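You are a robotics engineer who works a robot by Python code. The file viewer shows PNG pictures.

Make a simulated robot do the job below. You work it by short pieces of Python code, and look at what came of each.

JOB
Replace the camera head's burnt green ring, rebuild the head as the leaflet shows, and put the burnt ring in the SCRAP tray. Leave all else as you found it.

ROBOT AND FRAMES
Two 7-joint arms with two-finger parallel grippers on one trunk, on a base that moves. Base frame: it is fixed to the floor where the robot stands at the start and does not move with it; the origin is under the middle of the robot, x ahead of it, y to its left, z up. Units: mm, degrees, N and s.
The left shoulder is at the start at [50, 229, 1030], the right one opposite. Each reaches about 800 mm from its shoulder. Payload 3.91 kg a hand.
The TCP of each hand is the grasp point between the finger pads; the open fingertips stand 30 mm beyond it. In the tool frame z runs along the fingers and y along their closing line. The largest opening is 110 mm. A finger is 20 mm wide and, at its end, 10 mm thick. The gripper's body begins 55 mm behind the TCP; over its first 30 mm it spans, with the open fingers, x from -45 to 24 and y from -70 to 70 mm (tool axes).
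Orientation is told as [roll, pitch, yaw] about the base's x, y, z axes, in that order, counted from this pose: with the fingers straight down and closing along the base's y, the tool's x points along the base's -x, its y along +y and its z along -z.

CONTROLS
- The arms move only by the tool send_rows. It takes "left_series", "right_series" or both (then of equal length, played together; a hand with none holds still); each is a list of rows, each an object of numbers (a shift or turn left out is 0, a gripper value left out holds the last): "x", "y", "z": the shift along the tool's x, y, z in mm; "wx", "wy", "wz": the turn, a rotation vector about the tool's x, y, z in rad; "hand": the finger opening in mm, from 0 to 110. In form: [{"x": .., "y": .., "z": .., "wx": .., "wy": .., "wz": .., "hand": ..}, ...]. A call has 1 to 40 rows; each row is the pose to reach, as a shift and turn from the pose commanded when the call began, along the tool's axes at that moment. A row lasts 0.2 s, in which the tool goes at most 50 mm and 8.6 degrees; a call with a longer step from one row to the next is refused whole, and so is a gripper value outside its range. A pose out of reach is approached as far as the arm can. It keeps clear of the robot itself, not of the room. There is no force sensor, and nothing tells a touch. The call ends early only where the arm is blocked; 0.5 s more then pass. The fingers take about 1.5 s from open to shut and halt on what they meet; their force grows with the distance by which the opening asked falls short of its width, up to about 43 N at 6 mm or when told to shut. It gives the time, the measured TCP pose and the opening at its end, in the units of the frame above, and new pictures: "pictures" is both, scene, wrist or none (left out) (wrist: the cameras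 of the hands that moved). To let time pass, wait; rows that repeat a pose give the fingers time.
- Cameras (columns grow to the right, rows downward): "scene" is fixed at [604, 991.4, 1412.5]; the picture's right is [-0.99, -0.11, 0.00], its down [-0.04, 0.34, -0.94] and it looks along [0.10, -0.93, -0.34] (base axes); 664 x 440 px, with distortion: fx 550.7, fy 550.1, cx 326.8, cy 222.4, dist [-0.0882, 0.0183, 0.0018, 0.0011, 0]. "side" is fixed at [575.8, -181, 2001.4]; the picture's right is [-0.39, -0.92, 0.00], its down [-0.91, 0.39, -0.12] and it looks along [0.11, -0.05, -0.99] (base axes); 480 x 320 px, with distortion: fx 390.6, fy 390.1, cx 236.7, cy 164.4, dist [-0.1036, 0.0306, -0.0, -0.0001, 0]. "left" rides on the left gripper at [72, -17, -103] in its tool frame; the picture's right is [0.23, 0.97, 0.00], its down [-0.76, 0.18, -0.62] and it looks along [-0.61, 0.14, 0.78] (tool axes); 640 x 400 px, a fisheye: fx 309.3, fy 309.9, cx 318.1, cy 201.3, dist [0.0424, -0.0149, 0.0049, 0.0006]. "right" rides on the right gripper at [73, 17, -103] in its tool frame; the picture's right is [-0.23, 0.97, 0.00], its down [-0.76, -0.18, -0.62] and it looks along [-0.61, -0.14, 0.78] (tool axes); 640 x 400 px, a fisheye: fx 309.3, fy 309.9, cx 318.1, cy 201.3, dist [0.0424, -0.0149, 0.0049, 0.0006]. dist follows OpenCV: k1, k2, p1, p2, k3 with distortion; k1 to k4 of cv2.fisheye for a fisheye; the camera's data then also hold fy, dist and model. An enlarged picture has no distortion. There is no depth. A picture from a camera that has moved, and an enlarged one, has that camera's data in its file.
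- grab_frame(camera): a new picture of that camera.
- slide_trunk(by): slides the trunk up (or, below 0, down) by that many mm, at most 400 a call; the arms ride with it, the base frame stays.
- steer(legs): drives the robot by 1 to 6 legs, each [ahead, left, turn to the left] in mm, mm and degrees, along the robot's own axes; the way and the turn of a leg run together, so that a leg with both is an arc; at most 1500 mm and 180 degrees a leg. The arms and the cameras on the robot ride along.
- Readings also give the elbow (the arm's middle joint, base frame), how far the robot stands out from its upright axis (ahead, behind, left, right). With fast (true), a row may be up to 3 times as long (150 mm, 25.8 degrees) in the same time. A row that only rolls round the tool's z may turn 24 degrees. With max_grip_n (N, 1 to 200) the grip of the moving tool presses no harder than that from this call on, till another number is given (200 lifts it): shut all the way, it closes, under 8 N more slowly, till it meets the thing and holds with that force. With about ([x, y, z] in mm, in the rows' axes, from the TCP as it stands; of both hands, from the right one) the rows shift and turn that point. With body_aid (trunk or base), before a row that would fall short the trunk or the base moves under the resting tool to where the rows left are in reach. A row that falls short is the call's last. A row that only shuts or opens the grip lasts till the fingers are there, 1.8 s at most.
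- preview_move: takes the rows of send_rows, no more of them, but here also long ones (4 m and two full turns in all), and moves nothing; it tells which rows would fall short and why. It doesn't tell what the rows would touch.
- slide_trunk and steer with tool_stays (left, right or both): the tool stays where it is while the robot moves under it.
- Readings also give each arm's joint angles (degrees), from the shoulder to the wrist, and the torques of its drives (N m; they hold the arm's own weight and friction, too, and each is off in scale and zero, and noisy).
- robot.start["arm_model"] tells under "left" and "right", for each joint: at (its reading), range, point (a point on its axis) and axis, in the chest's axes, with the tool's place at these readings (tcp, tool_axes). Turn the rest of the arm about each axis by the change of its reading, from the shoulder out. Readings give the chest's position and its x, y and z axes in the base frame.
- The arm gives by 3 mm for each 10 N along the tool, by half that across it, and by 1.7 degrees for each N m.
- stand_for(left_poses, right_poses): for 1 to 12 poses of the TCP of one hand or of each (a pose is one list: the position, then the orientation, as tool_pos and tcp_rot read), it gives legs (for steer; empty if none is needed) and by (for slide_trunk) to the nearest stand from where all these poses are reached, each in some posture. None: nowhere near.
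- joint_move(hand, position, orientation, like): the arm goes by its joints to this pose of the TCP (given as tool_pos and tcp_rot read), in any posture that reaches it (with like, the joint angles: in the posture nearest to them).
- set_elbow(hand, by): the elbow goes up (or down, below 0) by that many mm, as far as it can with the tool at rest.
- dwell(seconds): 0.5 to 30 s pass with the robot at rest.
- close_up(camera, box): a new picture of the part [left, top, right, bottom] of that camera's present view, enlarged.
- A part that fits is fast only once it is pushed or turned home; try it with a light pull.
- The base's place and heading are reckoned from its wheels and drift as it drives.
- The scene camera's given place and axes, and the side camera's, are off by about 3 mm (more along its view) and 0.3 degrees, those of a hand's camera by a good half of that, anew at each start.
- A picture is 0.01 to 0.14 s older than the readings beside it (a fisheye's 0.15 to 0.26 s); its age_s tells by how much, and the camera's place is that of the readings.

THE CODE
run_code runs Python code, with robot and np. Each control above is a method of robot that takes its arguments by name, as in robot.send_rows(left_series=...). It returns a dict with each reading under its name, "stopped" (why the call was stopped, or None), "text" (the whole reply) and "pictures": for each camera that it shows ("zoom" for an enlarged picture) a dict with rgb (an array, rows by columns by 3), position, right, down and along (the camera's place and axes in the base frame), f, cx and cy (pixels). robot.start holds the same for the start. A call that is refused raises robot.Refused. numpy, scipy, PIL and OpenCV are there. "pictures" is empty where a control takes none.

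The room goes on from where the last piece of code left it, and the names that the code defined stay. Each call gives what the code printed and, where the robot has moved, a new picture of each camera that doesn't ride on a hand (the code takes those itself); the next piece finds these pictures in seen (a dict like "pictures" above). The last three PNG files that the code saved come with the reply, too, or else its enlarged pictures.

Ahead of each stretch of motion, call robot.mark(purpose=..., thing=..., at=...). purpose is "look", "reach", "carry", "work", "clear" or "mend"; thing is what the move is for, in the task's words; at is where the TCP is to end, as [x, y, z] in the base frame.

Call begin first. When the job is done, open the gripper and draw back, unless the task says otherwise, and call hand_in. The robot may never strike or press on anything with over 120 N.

Request:
begin()

```text
The code runs in /workdir/runs/start0.
t: 0.0
left_tool_pos: [476.9, 64.1, 1133.4]
left_tcp_rot: [0.0, 0.1, 0.1]
left_width: 110.0
left_joint angles: [120.7, 12.8, -82.8, 62.4, -68.0, 115.2, -123.5]
left_joint torques: [15.73, 0.21, 6.76, -1.62, -0.03, -0.01, 0.09]
left_elbow: [313.1, 279.0, 1190.7]
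right_tool_pos: [425.8, -388.7, 1167.9]
right_tcp_rot: [0.0, 0.0, -0.1]
right_width: 110.2
right_joint angles: [-20.8, 137.7, 37.1, 69.8, 130.6, -109.1, 11.4]
right_joint torques: [9.9, 6.84, 3.2, -1.71, -0.02, -0.05, -0.17]
right_elbow: [148.8, -429.5, 1245.8]
trunk travel left (down, up): [-250.0, 253.0]
robot x, y, heading: [-1.3, -0.4, 0.0]
stands out: [523.0, 295.0, 345.0, 500.0]
chest position: [-1.1, -0.2, 1029.7]
chest axes: [[1.0, 0.0, 0.0], [0.0, 1.0, 0.0], [0.0, 0.0, 1.0]]
at 0 s; pictures: scene, side
```

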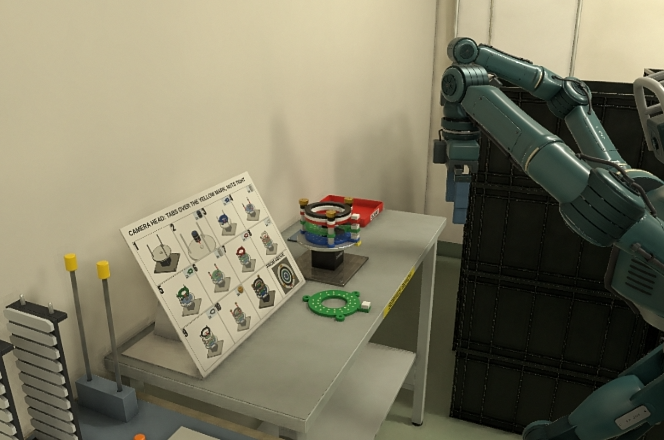

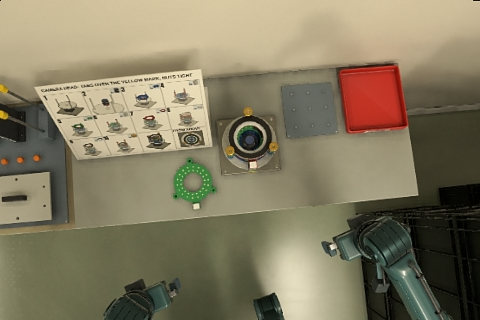

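```python
import json
print({k:(v if k!='pictures' else list(v)) for k,v in robot.start.items()})
from PIL import Image
def sv(r,name,key=None):
    p=r['pictures']; k=key or list(p)[0]
    Image.fromarray(p[k]['rgb']).save(name); return p[k]
a=sv(robot.close_up(camera='scene',box=[115,165,315,385]),'a.png')
b=sv(robot.close_up(camera='side',box=[30,60,220,170]),'b.png')
c=sv(robot.close_up(camera='scene',box=[280,180,400,330]),'c.png')
print({k:v for k,v in c.items() if k!='rgb'},c['rgb'].shape)
```

```text
{'stopped': None, 'text': 't: 0.0\nleft_tool_pos: [476.9, 64.1, 1133.4]\nleft_tcp_rot: [0.0, 0.1, 0.1]\nleft_width: 110.0\nleft_joint angles: [120.7, 12.8, -82.8, 62.4, -68.0, 115.2, -123.5]\nleft_joint torques: [15.73, 0.21, 6.76, -1.62, -0.03, -0.01, 0.09]\nleft_elbow: [313.1, 279.0, 1190.7]\nright_tool_pos: [425.8, -388.7, 1167.9]\nright_tcp_rot: [0.0, 0.0, -0.1]\nright_width: 110.2\nright_joint angles: [-20.8, 137.7, 37.1, 69.8, 130.6, -109.1, 11.4]\nright_joint torques: [9.9, 6.84, 3.2, -1.71, -0.02, -0.05, -0.17]\nright_elbow: [148.8, -429.5, 1245.8]\ntrunk travel left (down, up): [-250.0, 253.0]\nrobot x, y, heading: [-1.3, -0.4, 0.0]\nstands out: [523.0, 295.0, 345.0, 500.0]\nchest position: [-1.1, -0.2, 1029.7]\nchest axes: [[1.0, 0.0, 0.0], [0.0, 1.0, 0.0], [0.0, 0.0, 1.0]]', 't': 0.0, 'left_tool_pos': [476.9, 64.1, 1133.4], 'left_tcp_rot': [0.0, 0.1, 0.1], 'left_width': 110.0, 'left_joint angles': [120.7, 12.8, -82.8, 62.4, -68.0, 115.2, -123.5], 'left_joint torques': [15.73, 0.21, 6.76, -1.62, -0.03, -0.01, 0.09], 'left_elbow': [313.1, 279.0, 1190.7], 'right_tool_pos': [425.8, -388.7, 1167.9], 'right_tcp_rot': [0.0, 0.0, -0.1], 'right_width': 110.2, 'right_joint angles': [-20.8, 137.7, 37.1, 69.8, 130.6, -109.1, 11.4], 'right_joint torques': [9.9, 6.84,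 3.2, -1.71, -0.02, -0.05, -0.17], 'right_elbow': [148.8, -429.5, 1245.8], 'trunk travel left (down, up)': [-250.0, 253.0], 'robot x, y, heading': [-1.3, -0.4, 0.0], 'stands out': [523.0, 295.0, 345.0, 500.0], 'chest position': [-1.1, -0.2, 1029.7], 'chest axes': [[1.0, 0.0, 0.0], [0.0, 1.0, 0.0], [0.0, 0.0, 1.0]], 'pictures': ['scene', 'right', 'left', 'side'], 'arm_model': {'left': {'at': [120.68, 12.84, -82.83, 62.4, -68.0, 115.16, -123.52], 'range': [[-66.0, 170.0], [-23.0, 147.0], [-147.0, 147.0], [2.0, 144.0], [-164.0, 164.0], [-115.0, 115.0], [-172.0, 172.0]], 'point': [[50.0, 164.6, 0.0], [50.0, 229.0, 0.0], [128.0, 249.7, 46.3], [312.5, 278.5, 158.6], [374.2, 219.0, 206.2], [476.2, 65.1, 293.0], [476.2, 65.1, 238.0]], 'axis': [[0.0, -1.0, 0.0], [-0.5102, 0.0, 0.86], [-0.8385, -0.2222, -0.4975], [0.5301, -0.1217, -0.8392], [-0.5001, 0.7544, -0.4253], [0.8335, 0.5525, 0.0], [0.0, 0.0001, 1.0]], 'slides': [False, False, False, False, False, False, False], 'tcp': [476.2, 65.1, 103.0], 'tool_axes': [[-1.0, -0.0003, 0.0], [-0.0003, 1.0, -0.0001], [0.0, -0.0001, -1.0]]}, 'right': {'at': [-20.84, 137.67, 37.06, 69.79, 130.64, -109.14, 11.38], 'range': [[-66.0, 170.0], [-23.0, 147.0], [-147.0, 147.0], [2.0, 144.0], [-164.0, 164.0], [-115.0, 115.0], [-172.0, 172.0]], 'point': [[50.0, -164.6, 0.0], [50.0, -229.0, 0.0], [74.5, -291.6, 64.3], [149.3, -428.8, 216.1], [237.0, -426.7, 259.9], [426.0, -388.9, 326.9], [426.0, -388.9, 271.9]], 'axis': [[0.0, -1.0, 0.0], [-0.9346, 0.0, 0.3557], [0.263, -0.6734, 0.691], [-0.3721, 0.59, 0.7166], [0.9262, 0.1855, 0.3282], [0.1963, -0.9805, 0.0003], [0.0004, -0.0002, -1.0]], 'slides': [False, False, False, False, False, False, False], 'tcp': [426.1, -388.9, 136.9], 'tool_axes': [[-1.0, 0.001, -0.0004], [0.001, 1.0, -0.0002], [0.0004, -0.0002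, -1.0]]}}}
{'position': array([ 604. ,  991.4, 1412.5]), 'right': array([-0.9941, -0.1087,  0.    ]), 'down': array([-0.0372,  0.3402, -0.9396]), 'along': array([ 0.1022, -0.934 , -0.3422]), 'f': 1610.4, 'cx': 293.2, 'cy': 124.5, 'age_s': 0.056} (441, 664, 3)
at 0 s; pictures: a.png, b.png, c.png
```

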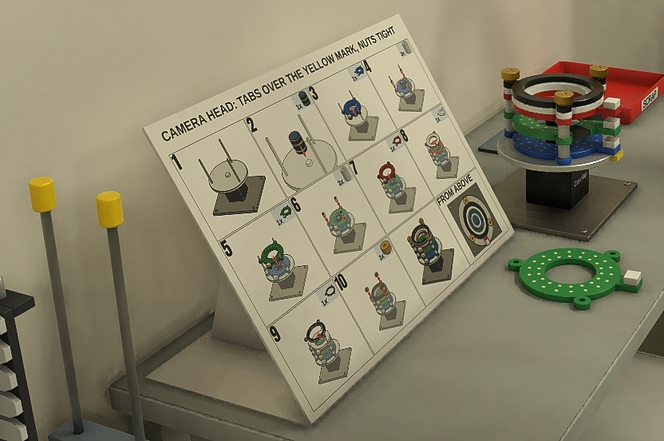

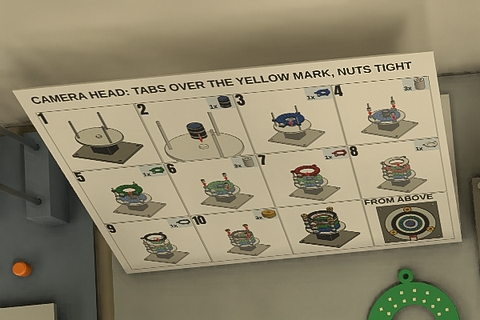

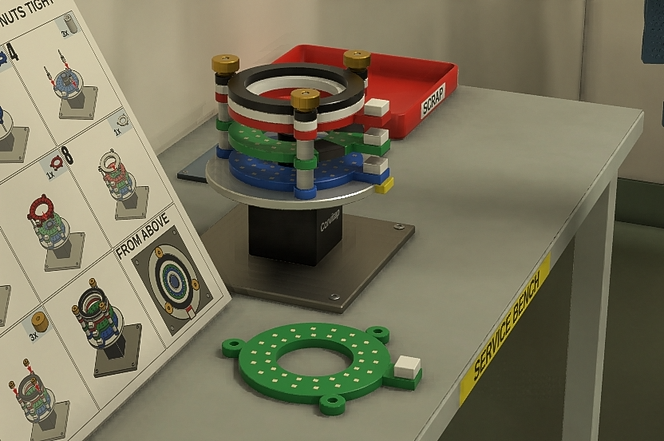

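```python
def cu(cam,box,name=None,scale=1):
    r=robot.close_up(camera=cam,box=box); p=r['pictures']; p=p[list(p)[0]]
    if name:
        im=Image.fromarray(p['rgb'])
        if scale!=1: im=im.resize((int(im.width*scale),int(im.height*scale)),Image.LANCZOS)
        im.save(name)
    return p
a=cu('scene',[285,188,385,288],'a.png',2)
b=cu('side',[210,100,290,180],'b.png',2.5)
c=cu('side',[270,60,420,150],'c.png',2)
```

```text
at 0 s; pictures: a.png, b.png, c.png
```

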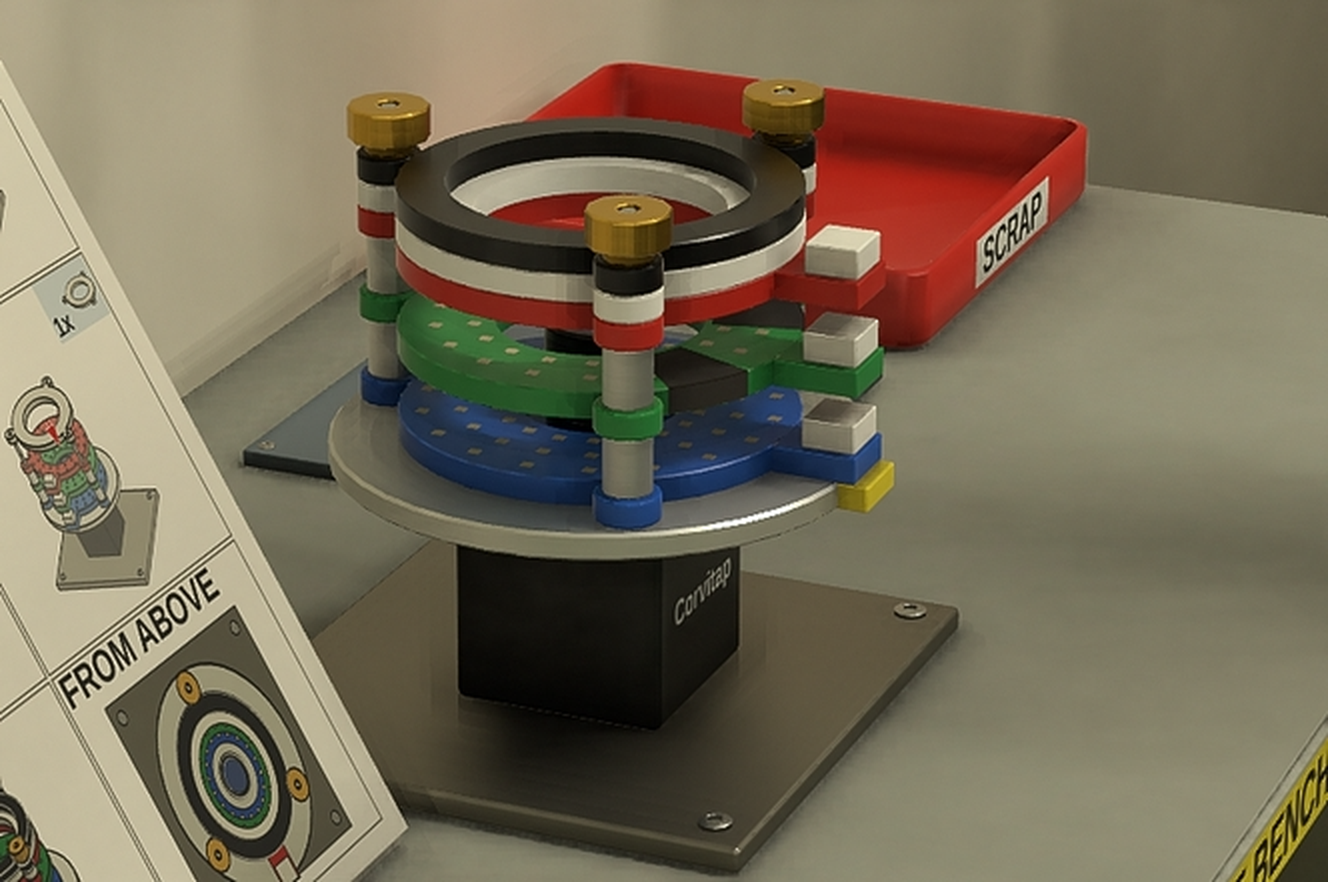

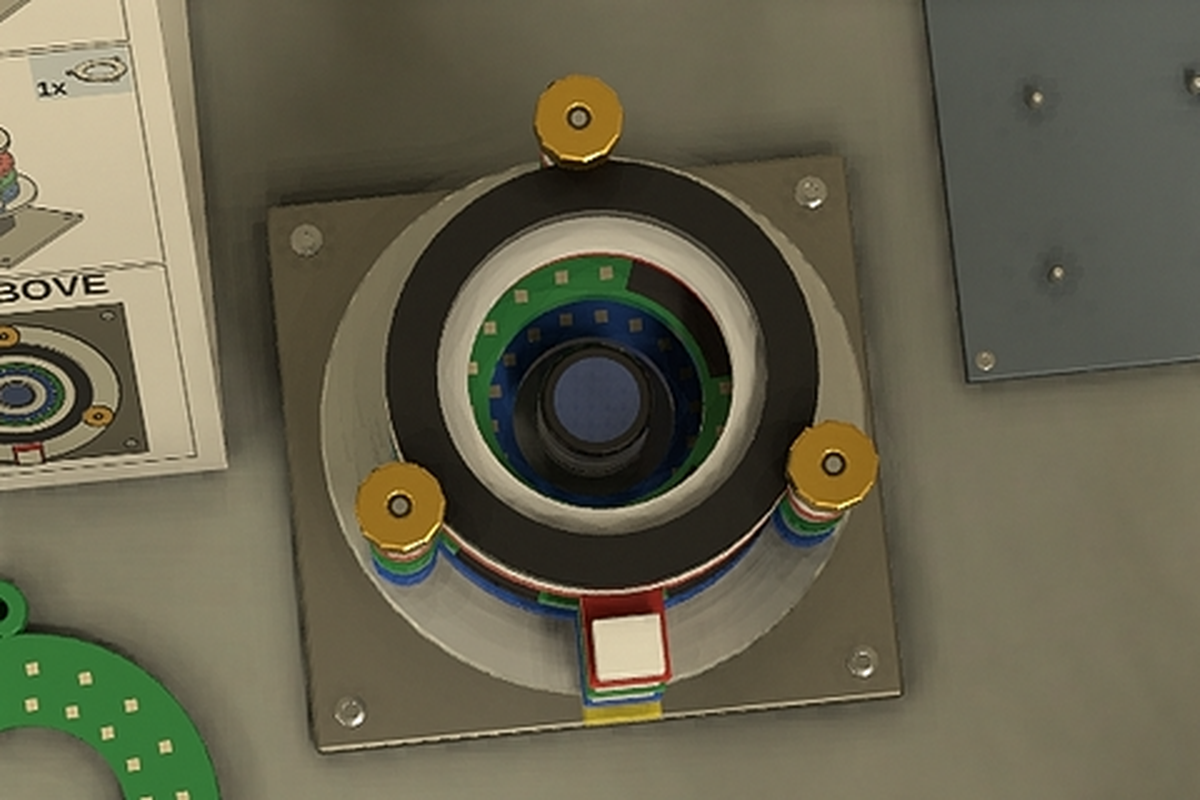

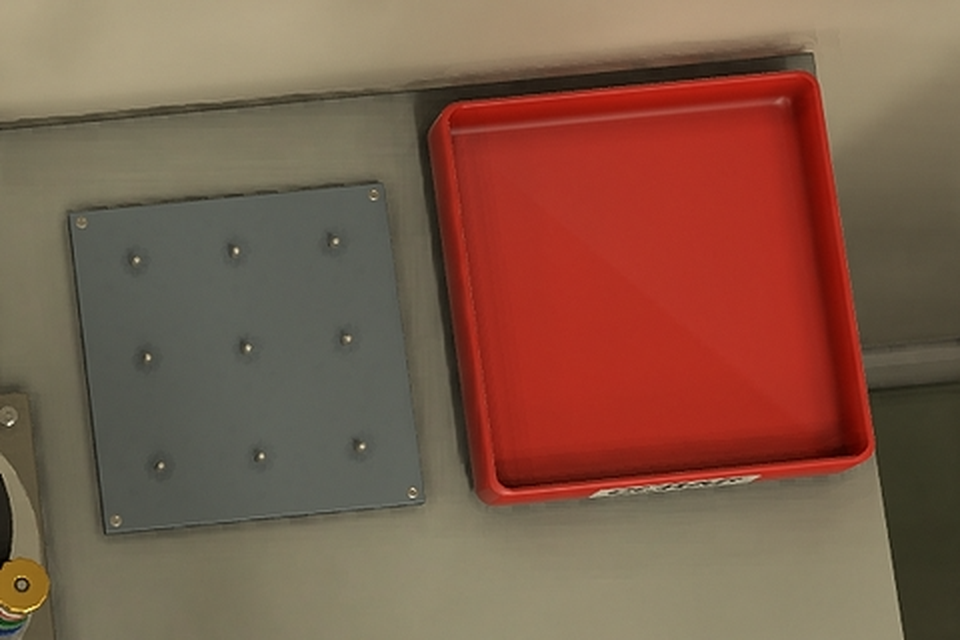

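```python
a=cu('scene',[130,180,280,290],'a.png',2)
b=cu('scene',[160,255,310,365],'b.png',2)
l=robot.grab_frame(camera='left')['pictures']['left']; r=robot.grab_frame(camera='right')['pictures']['right']
Image.fromarray(np.vstack([l['rgb'],r['rgb']])).save('c.png')
print({k:v for k,v in l.items() if k!='rgb'})
```

```text
{'position': array([ 403.2,   47.2, 1235.9]), 'right': array([-2.274e-01,  9.738e-01, -1.000e-04]), 'down': array([0.7611, 0.1778, 0.6237]), 'along': array([ 0.6074,  0.1417, -0.7817]), 'f': 309.3, 'cx': 318.1, 'cy': 201.3, 'fy': 309.9, 'dist': array([ 0.0424, -0.0149,  0.0049,  0.0006]), 'model': 'fisheye', 'age_s': 0.219}
at 0 s; pictures: a.png, b.png, c.png
```

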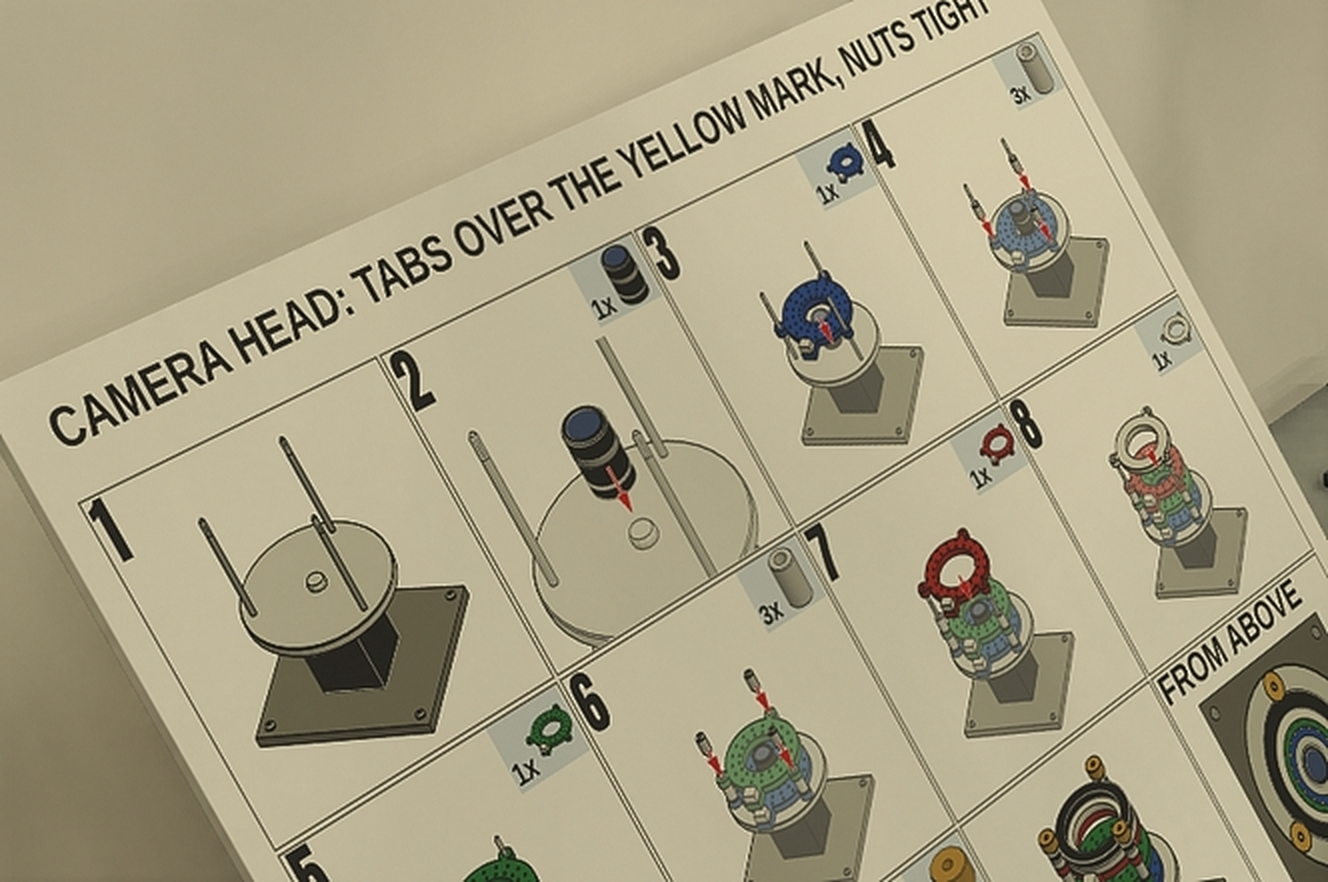

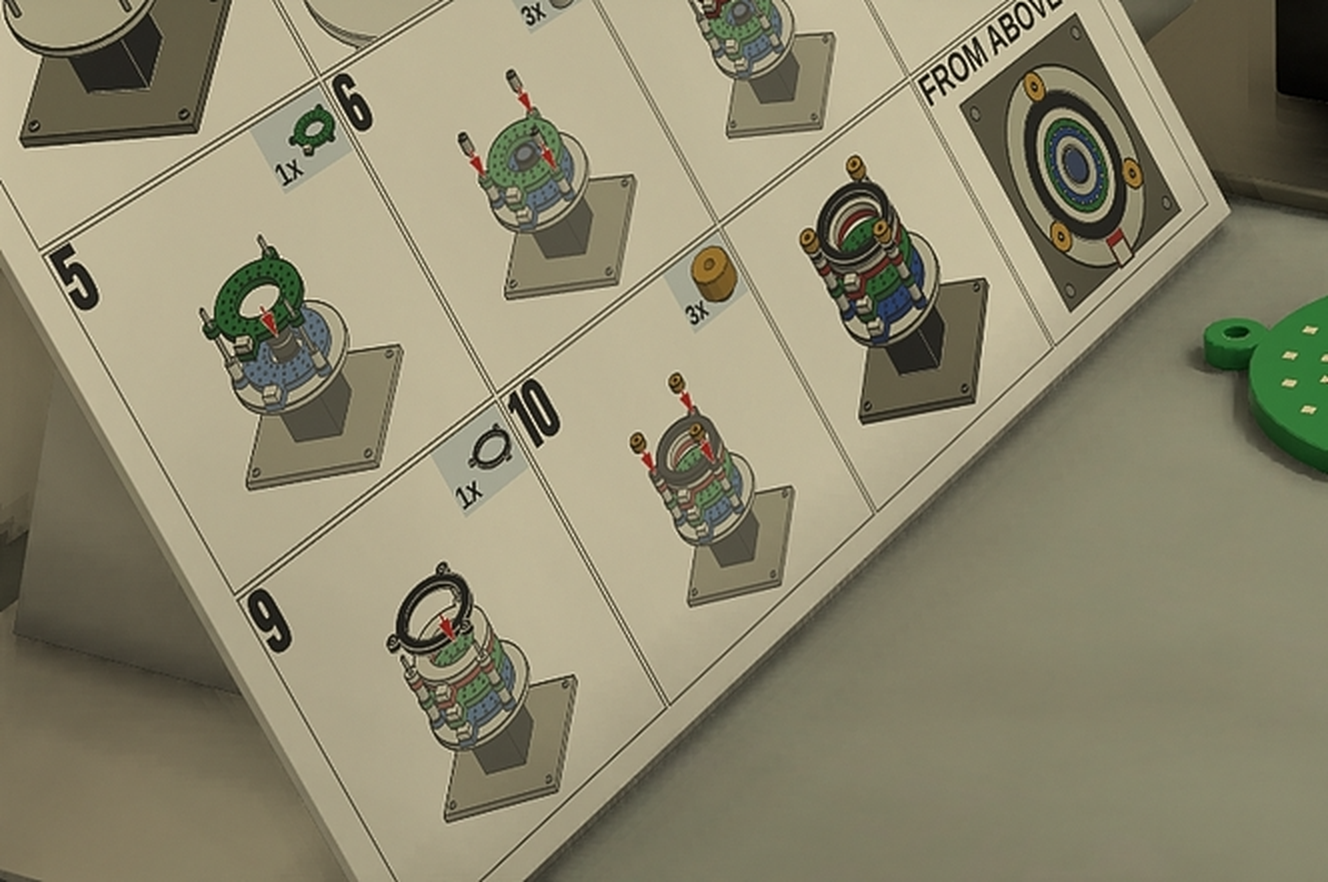

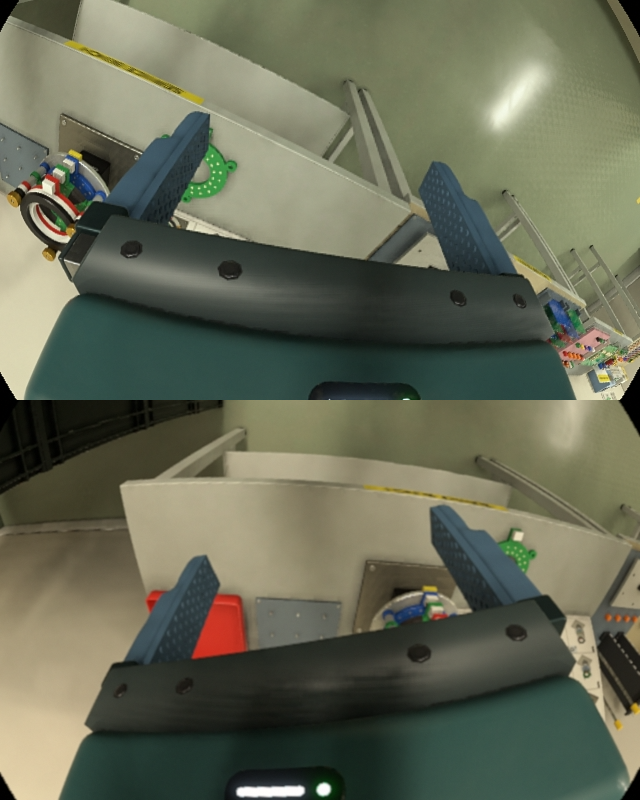

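```python
import cv2
from scipy.spatial.transform import Rotation as Rot
from scipy.optimize import least_squares
from PIL import ImageDraw
np.set_printoptions(precision=2,suppress=True,linewidth=160)
def axes(p):
    M=np.array([p['right'],p['down'],p['along']],float)
    U,S,Vt=np.linalg.svd(M); return U@Vt
def ray(p,u,v):
    fy=p.get('fy',p['f'])
    x=(u-p['cx'])/p['f']; y=(v-p['cy'])/fy
    if p.get('model')=='fisheye':
        K=np.array([[p['f'],0,p['cx']],[0,fy,p['cy']],[0,0,1]])
        x,y=cv2.fisheye.undistortPoints(np.array([[[u,v]]],float),K,np.array(p['dist'],float))[0,0]
    elif 'dist' in p:
        K=np.array([[p['f'],0,p['cx']],[0,fy,p['cy']],[0,0,1]])
        x,y=cv2.undistortPoints(np.array([[[u,v]]],float),K,np.array(p['dist'],float))[0,0]
    d=axes(p).T@np.array([x,y,1.]); return np.array(p['position'],float),d/np.linalg.norm(d)
def proj(p,X):
    X=np.atleast_2d(np.array(X,float)); c=(X-p['position'])@axes(p).T
    fy=p.get('fy',p['f']); K=np.array([[p['f'],0,p['cx']],[0,fy,p['cy']],[0,0,1]])
    if p.get('model')=='fisheye':
        return cv2.fisheye.projectPoints(c[None],np.zeros(3),np.zeros(3),K,np.array(p['dist'],float))[0][0]
    if 'dist' in p:
        return cv2.projectPoints(c,np.zeros(3),np.zeros(3),K,np.array(p['dist'],float))[0][:,0]
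    return np.c_[c[:,0]/c[:,2]*p['f']+p['cx'],c[:,1]/c[:,2]*fy+p['cy']]
def atz(p,u,v,z):
    o,d=ray(p,u,v); return o+d*(z-o[2])/d[2]
def tri(*obs):
    A=np.zeros((3,3));b=np.zeros(3);rs=[]
    for p,u,v in obs:
        o,d=ray(p,u,v); P=np.eye(3)-np.outer(d,d);A+=P;b+=P@o;rs.append((o,P))
    X=np.linalg.solve(A,b); return X,[round(float(np.linalg.norm(P@(X-o))),2) for o,P in rs]
def S(u,v,s): return ((u+.5)/s-.5,(v+.5)/s-.5)
A0=cu('scene',[285,188,385,288]); B0=cu('side',[210,100,290,180]); C0=cu('side',[270,60,420,150])
for n,(ua,ub) in dict(far=((388,104),(578,118)),left=((628,209),(399,505)),right=((784,91),(833,464)),scrFL=((715,821),(349,712)),scrFR=((909,610),(862,661)),tab=((842,238),(628,647))).items():
    print(n,tri((A0,*S(*ua,2)),(B0,*S(*ub,2.5))))
G0=cu('side',[165,150,225,215],'a.png',2.5)
G1=cu('scene',[295,275,385,335],'b.png',2)
a=cu('scene',[295,190,365,255],'c.png',2)
```

```text
far (array([ 805.14, -310.2 ,  993.91]), [0.19, 0.19])
left (array([ 727.85, -226.09,  993.77]), [0.27, 0.27])
right (array([ 693.67, -335.27,  993.71]), [0.01, 0.01])
scrFL (array([ 700.27, -194.82,  829.35]), [0.12, 0.12])
scrFR (array([ 654.23, -344.32,  829.04]), [0.26, 0.26])
tab (array([ 672.36, -268.34,  972.95]), [0.19, 0.19])
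at 0 s; pictures: a.png, b.png, c.png
```

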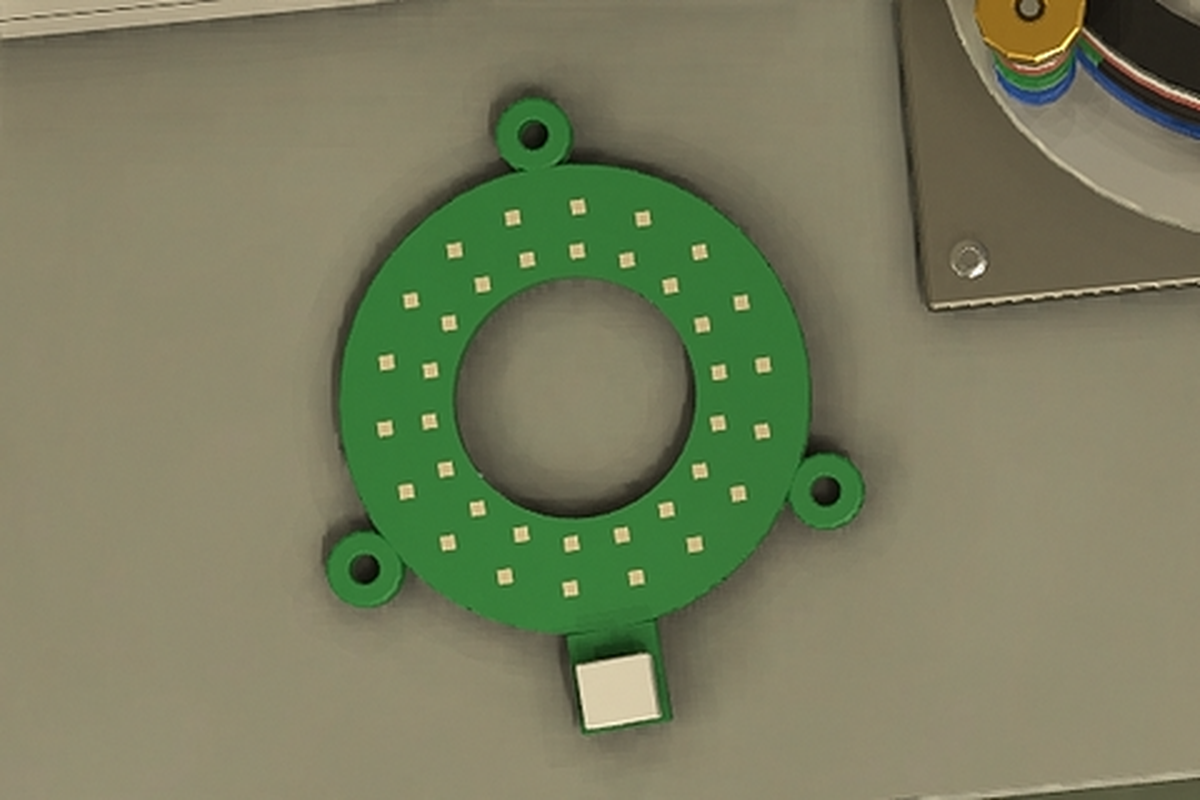

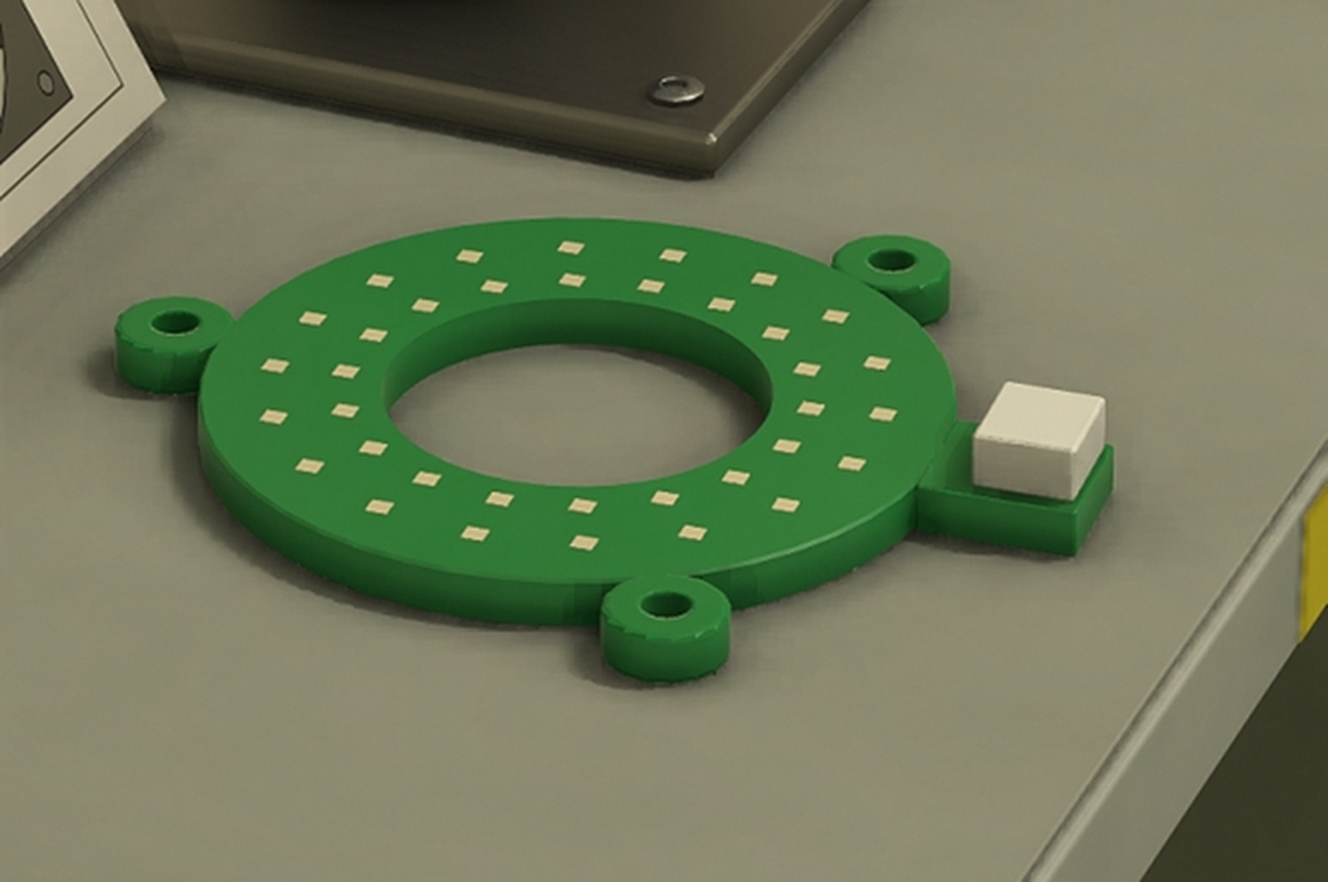

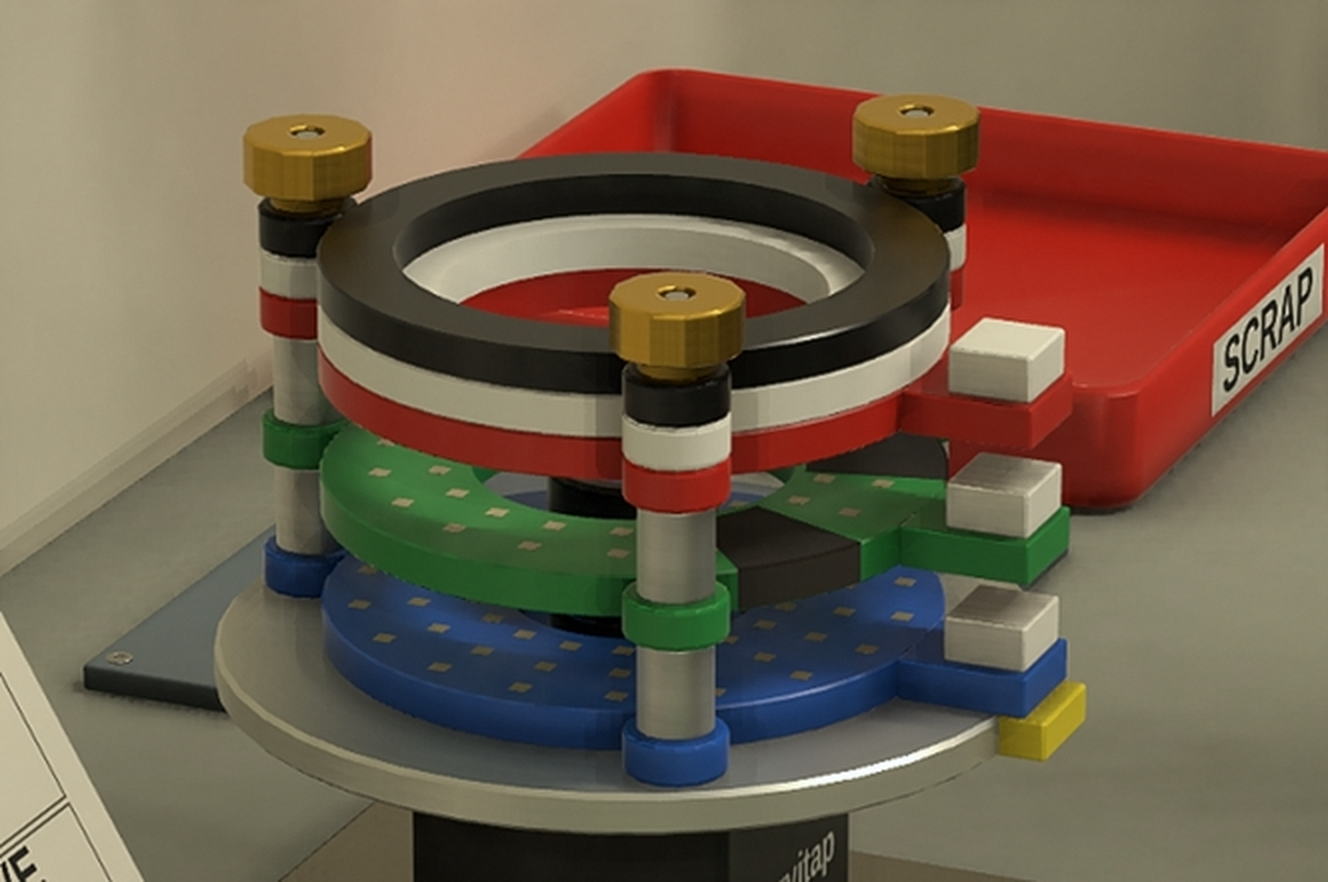

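```python
A1=a
for n,(ua,ub) in dict(far=((176,322),(533,133)),left=((666,604),(364,568)),right=((892,260),(826,490)),tab=((1040,416),(618,692))).items():
    print(n,tri((G1,*S(*ua,2)),(G0,*S(*ub,2.5))))
zt=tri((G1,*S(666,604,2)),(G0,*S(364,568,2.5)))[0][2]
f=lambda u,v,z=zt: atz(G0,*S(u,v,2.5),z)
print('OD',np.linalg.norm(f(341,398)-f(810,398)),'ID',np.linalg.norm(f(454,398)-f(696,398)),'ear',np.linalg.norm(f(496,133)-f(571,133)),'hole',np.linalg.norm(f(518,133)-f(549,133)))
print('tab',f(568,635),f(657,620),f(583,735),f(673,720))
# heights on left rod
def zon(p,u,v,xy,r=0):
    o,d=ray(p,u,v); h=np.linalg.norm(np.array(xy)-o[:2])-r; return (o+d*h/np.linalg.norm(d[:2]))[2]
L=np.array([727.85,-226.09])
for n,v,r in [('nut top ctr',294,0),('nut top edge',317,12),('nut bot',367,12),('black top',386,9.5),('black bot',427,9.5),('white bot',471,9.5),('red bot',514,9.5),('green top',603,7),('green bot',651,9.5),('blue top',741,7),('blue bot',785,9.5)]:
    print(n,zon(A1,*S(676,v,2),L,r))
k=1250/A1['f']/2
D=np.linalg.norm(np.r_[L,980]-A1['position']); k=D/A1['f']/2
print('nut dia',(745-609)*k,'ear',(731-622)*k,'spacer',(716-637)*k)
print('ring thick', zon(G1,*S(666,683,2),f(364,568)[:2],9.5),zt)
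g=lambda u,v,z: atz(B0,*S(u,v,2.5),z)
print('black OD',np.linalg.norm(g(386,372,980)-g(819,372,980)),'ID',np.linalg.norm(g(437,372,980)-g(767,372,980)),'white ID',np.linalg.norm(g(468,380,965)-g(732,380,965)))
P0=cu('side',[278,80,342,142],'a.png',2.5)
P1=cu('scene',[275,215,325,250],'b.png',2)
r=cu('right',[240,185,360,260],'c.png',2)
```

```text
far (array([ 771.02, -108.09,  828.2 ]), [0.65, 0.65])
left (array([687.85, -29.45, 828.32]), [0.44, 0.44])
right (array([ 661.57, -140.95,  828.09]), [0.2, 0.2])
tab (array([635.59, -76.05, 836.88]), [0.02, 0.02])
OD 115.3702343633463 ID 59.53005674104672 ear 18.572289749340307 hole 7.676546429727175
tab [653.65 -69.27 828.32] [648.54 -90.69 828.32] [629.73 -63.46 828.32] [624.53 -85.06 828.32]
nut top ctr 993.7099416368508
nut top edge 993.6343902557595
nut bot 984.5105451010068
black top 980.1416611963796
black bot 972.5974016702987
white bot 964.4674297201077
red bot 956.4883157683809
green top 938.8929000574261
green bot 930.8404585374957
blue top 912.7749927618394
blue bot 905.4161889892375
nut dia 23.694140285413685 ear 18.990156552280087 spacer 13.76350795990942
ring thick 820.7742853770877 828.3232820276911
black OD 115.62238075124664 ID 88.118673141074 white ID 71.51239634300136
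at 0 s; pictures: a.png, b.png, c.png
```

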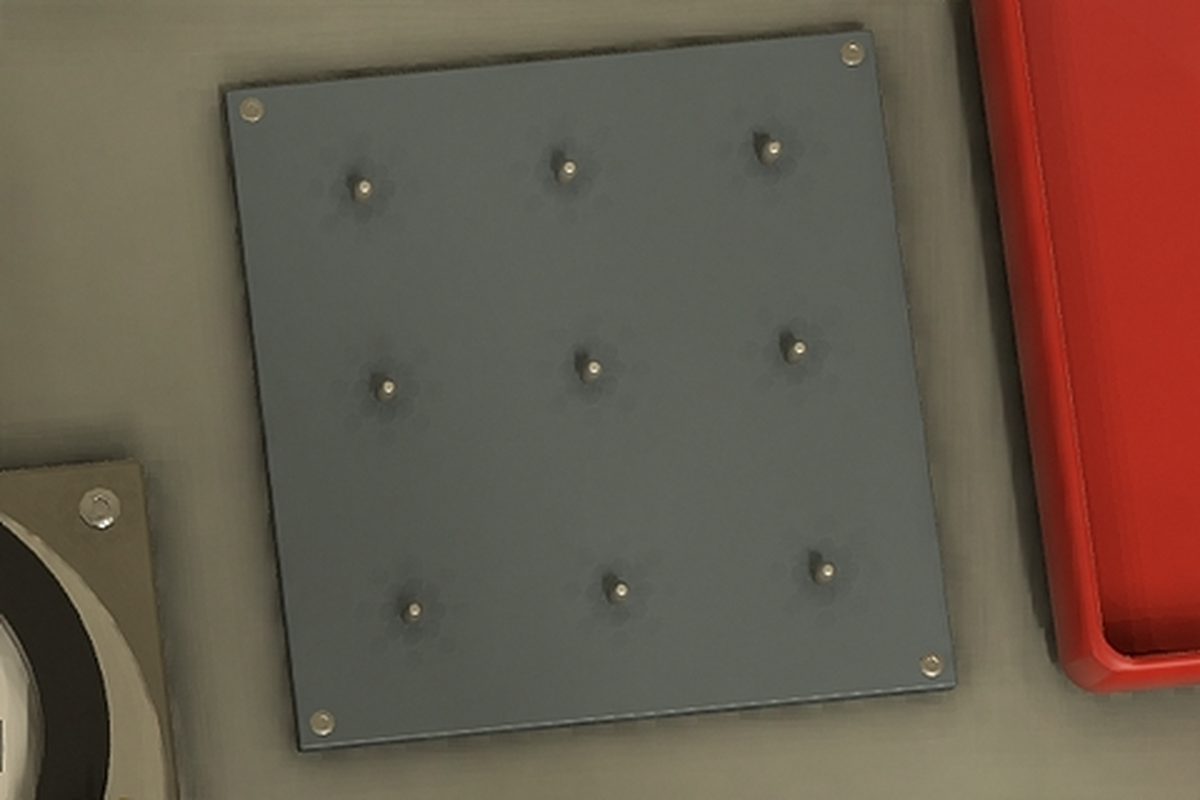

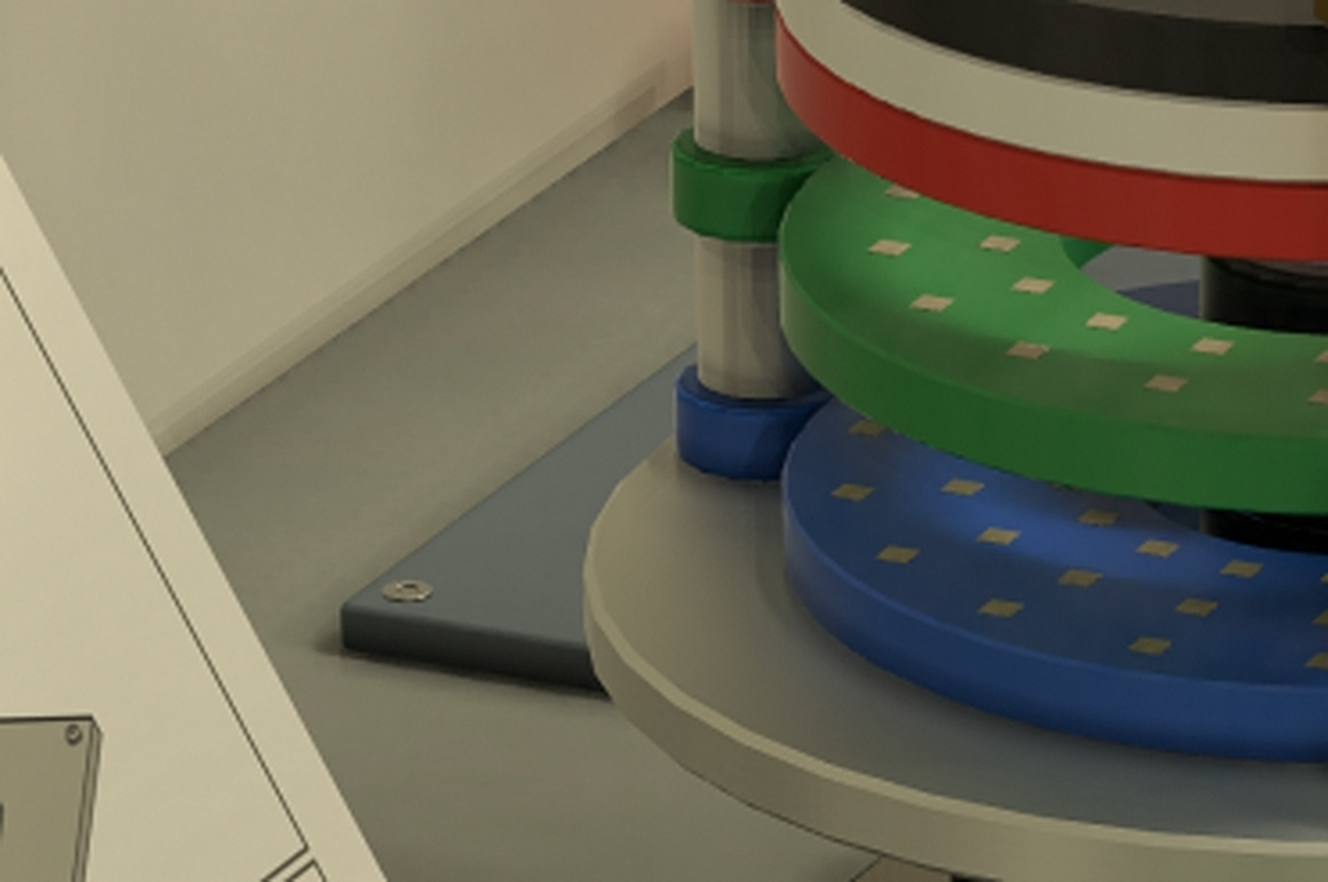

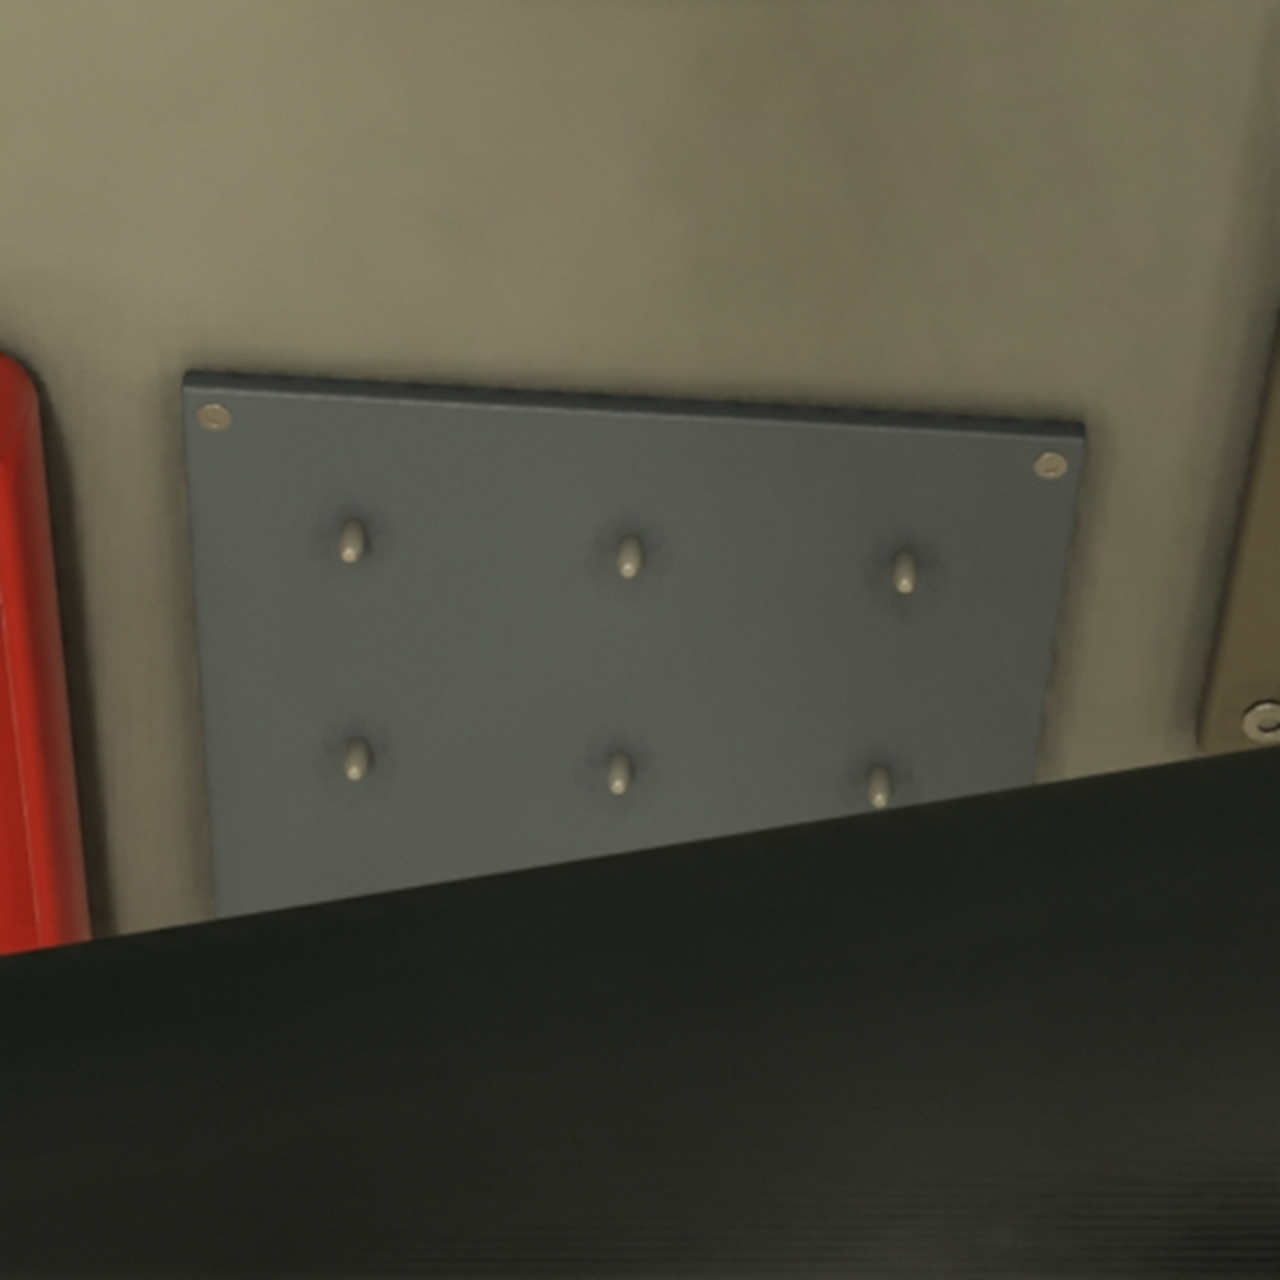

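```python
RZ0=r
rods0=np.array([[805.14,-310.2],[727.85,-226.09],[693.67,-335.27]])
H0=rods0.mean(0); 
angs=[np.degrees(np.arctan2(*(q-H0)[::-1])) for q in rods0]; print(H0,angs,[np.linalg.norm(q-H0) for q in rods0])
th0=np.mean([angs[0],angs[1]-120,angs[2]+120]); print(th0)
def R2(a): a=np.radians(a); return np.array([[np.cos(a),-np.sin(a)],[np.sin(a),np.cos(a)]])
def toT(X): X=np.array(X,float); return np.r_[R2(-th0)@(X[:2]-H0),X[2:]]
def frT(X): X=np.array(X,float); return np.r_[R2(th0)@X[:2]+H0,X[2:]]
SC=robot.start['pictures']['scene']; SD=robot.start['pictures']['side']
print({k:v for k,v in SD.items() if k!='rgb'})
print('table FR',toT(atz(SD,418,195,820)),'front',toT(atz(SD,75,226,820)),'back R',toT(atz(C0,*S(815,53,2),820)),'back',toT(atz(C0,*S(10,128,2),820)))
print('tray',[toT(atz(C0,*S(u,v,2),850)) for u,v in [(440,103),(818,70),(878,462),(490,503)]])
x,e=tri((P0,*S(251,110,2.5)),(P1,*S(407,591,2)));print('pegplate screw',toT(x),e)
pegpx=[[(413,609),(621,590),(827,570)],[(388,387),(593,368),(799,348)],[(364,187),(569,168),(774,148)]]
rp=[[(905,584),(629,568),(350,552)],[(879,798),(618,785),(356,771)]]
for i in range(2):
    for j in range(3):
        x,e=tri((P0,*S(*pegpx[i][j],2.5)),(RZ0,*S(*rp[i][j],2)));print(toT(x),e,toT(atz(P0,*S(*pegpx[i][j],2.5),836)))
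for n,a_,b_ in [('leaf TR',(247,171),(201,69)),('leaf BR',(305,282),(212,146)),('leaf TL',(120,229),(34,86)),('leaf BL',(204,378),(78,160))]:
    x,e=tri((SC,*a_),(SD,*b_));print(n,toT(x),e)
print('robot',toT([0,0,0]))
print('knee',tri((SC,524,432),(SD,265,297)))
print('new ring',[toT(q) for q in [[771.02,-108.09],[687.85,-29.45],[661.57,-140.95]]])
print('lens',[toT(atz(B0,*S(597,399,2.5),z)) for z in (935,945,955)], np.linalg.norm(g(543,399,945)-g(650,399,945)))
poses=[list(frT([66,0,1014]))+[0,0,th0],list(frT([88,-225,860]))+[0,0,th0],list(frT([100,-330,865]))+[0,0,th0],list(frT([-93,135,852]))+[0,0,th0],list(frT([66,0,1060]))+[0,0,th0]]
print(robot.stand_for(right_poses=[[float(v) for v in p] for p in poses])['text'])
Image.fromarray(SC['rgb']).resize((1328,880),Image.LANCZOS).save('a.png')
Image.fromarray(SD['rgb']).resize((1440,960),Image.LANCZOS).save('b.png')
```

```text
[ 742.22 -290.52] [np.float64(-17.36854144703333), np.float64(102.5730544534013), np.float64(-137.33230109600564)] [np.float64(65.92593419891757), np.float64(66.0130426506762), np.float64(66.02775931379162)]
-17.375929363212556
{'position': array([ 575.8, -181. , 2001.4]), 'right': array([-0.39, -0.92,  0.  ]), 'down': array([-0.91,  0.39, -0.12]), 'along': array([ 0.11, -0.05, -0.99]), 'f': 390.6, 'cx': 236.7, 'cy': 164.4, 'fy': 390.1, 'dist': array([-0.1 ,  0.03, -0.  , -0.  ,  0.  ]), 'model': 'radial', 'age_s': 0.1}
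table FR [-199.9  -506.69  820.  ] front [-190.94  550.08  820.  ] back R [ 227.81 -508.91  820.  ] back [228.44 -96.29 820.  ]
tray [array([ 209.76, -305.88,  850.  ]), array([ 208.32, -494.78,  850.  ]), array([   9.14, -494.53,  850.  ]), array([   7.43, -303.99,  850.  ])]
pegplate screw [ 173.86 -125.87  826.21] [0.09, 0.09]
[  46.89 -150.98  823.24] [0.48, 0.48] [  44.5 -149.2  836. ]
[  46.77 -201.89  823.03] [0.33, 0.33] [  44.25 -199.38  836.  ]
[  47.07 -252.79  822.28] [0.05, 0.05] [  44.28 -249.16  836.  ]
[ 102.06 -151.2   824.09] [0.41, 0.41] [  99.25 -149.5   836.  ]
[ 102.07 -201.82  824.  ] [0.03, 0.03] [  99.09 -199.24  836.  ]
[ 102.24 -252.56  823.68] [0.06, 0.06] [  99.15 -249.29  836.  ]
leaf TR [ 160.64  107.91 1084.61] [0.69, 0.69]
leaf BR [ 11.86 110.28 825.58] [0.68, 0.68]
leaf TL [ 161.42  527.08 1084.79] [2.89, 2.89]
leaf BL [  9.54 527.13 825.02] [0.87, 0.87]
robot [-795.11   55.61    0.  ]
knee (array([ 227.36, -152.27,  451.04]), [1.87, 1.87])
new ring [array([-27.  , 182.71]), array([-129.85,  232.92]), array([-121.64,  118.66])]
lens [array([  0.92,  -0.3 , 935.  ]), array([ -0.88,   0.21, 945.  ]), array([ -2.69,   0.73, 955.  ])] 29.52605427253551
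legs: [[300.0, -150.0, 0.0]]
by: 100.0
at 0 s; pictures: scene, side, a.png, b.png
```

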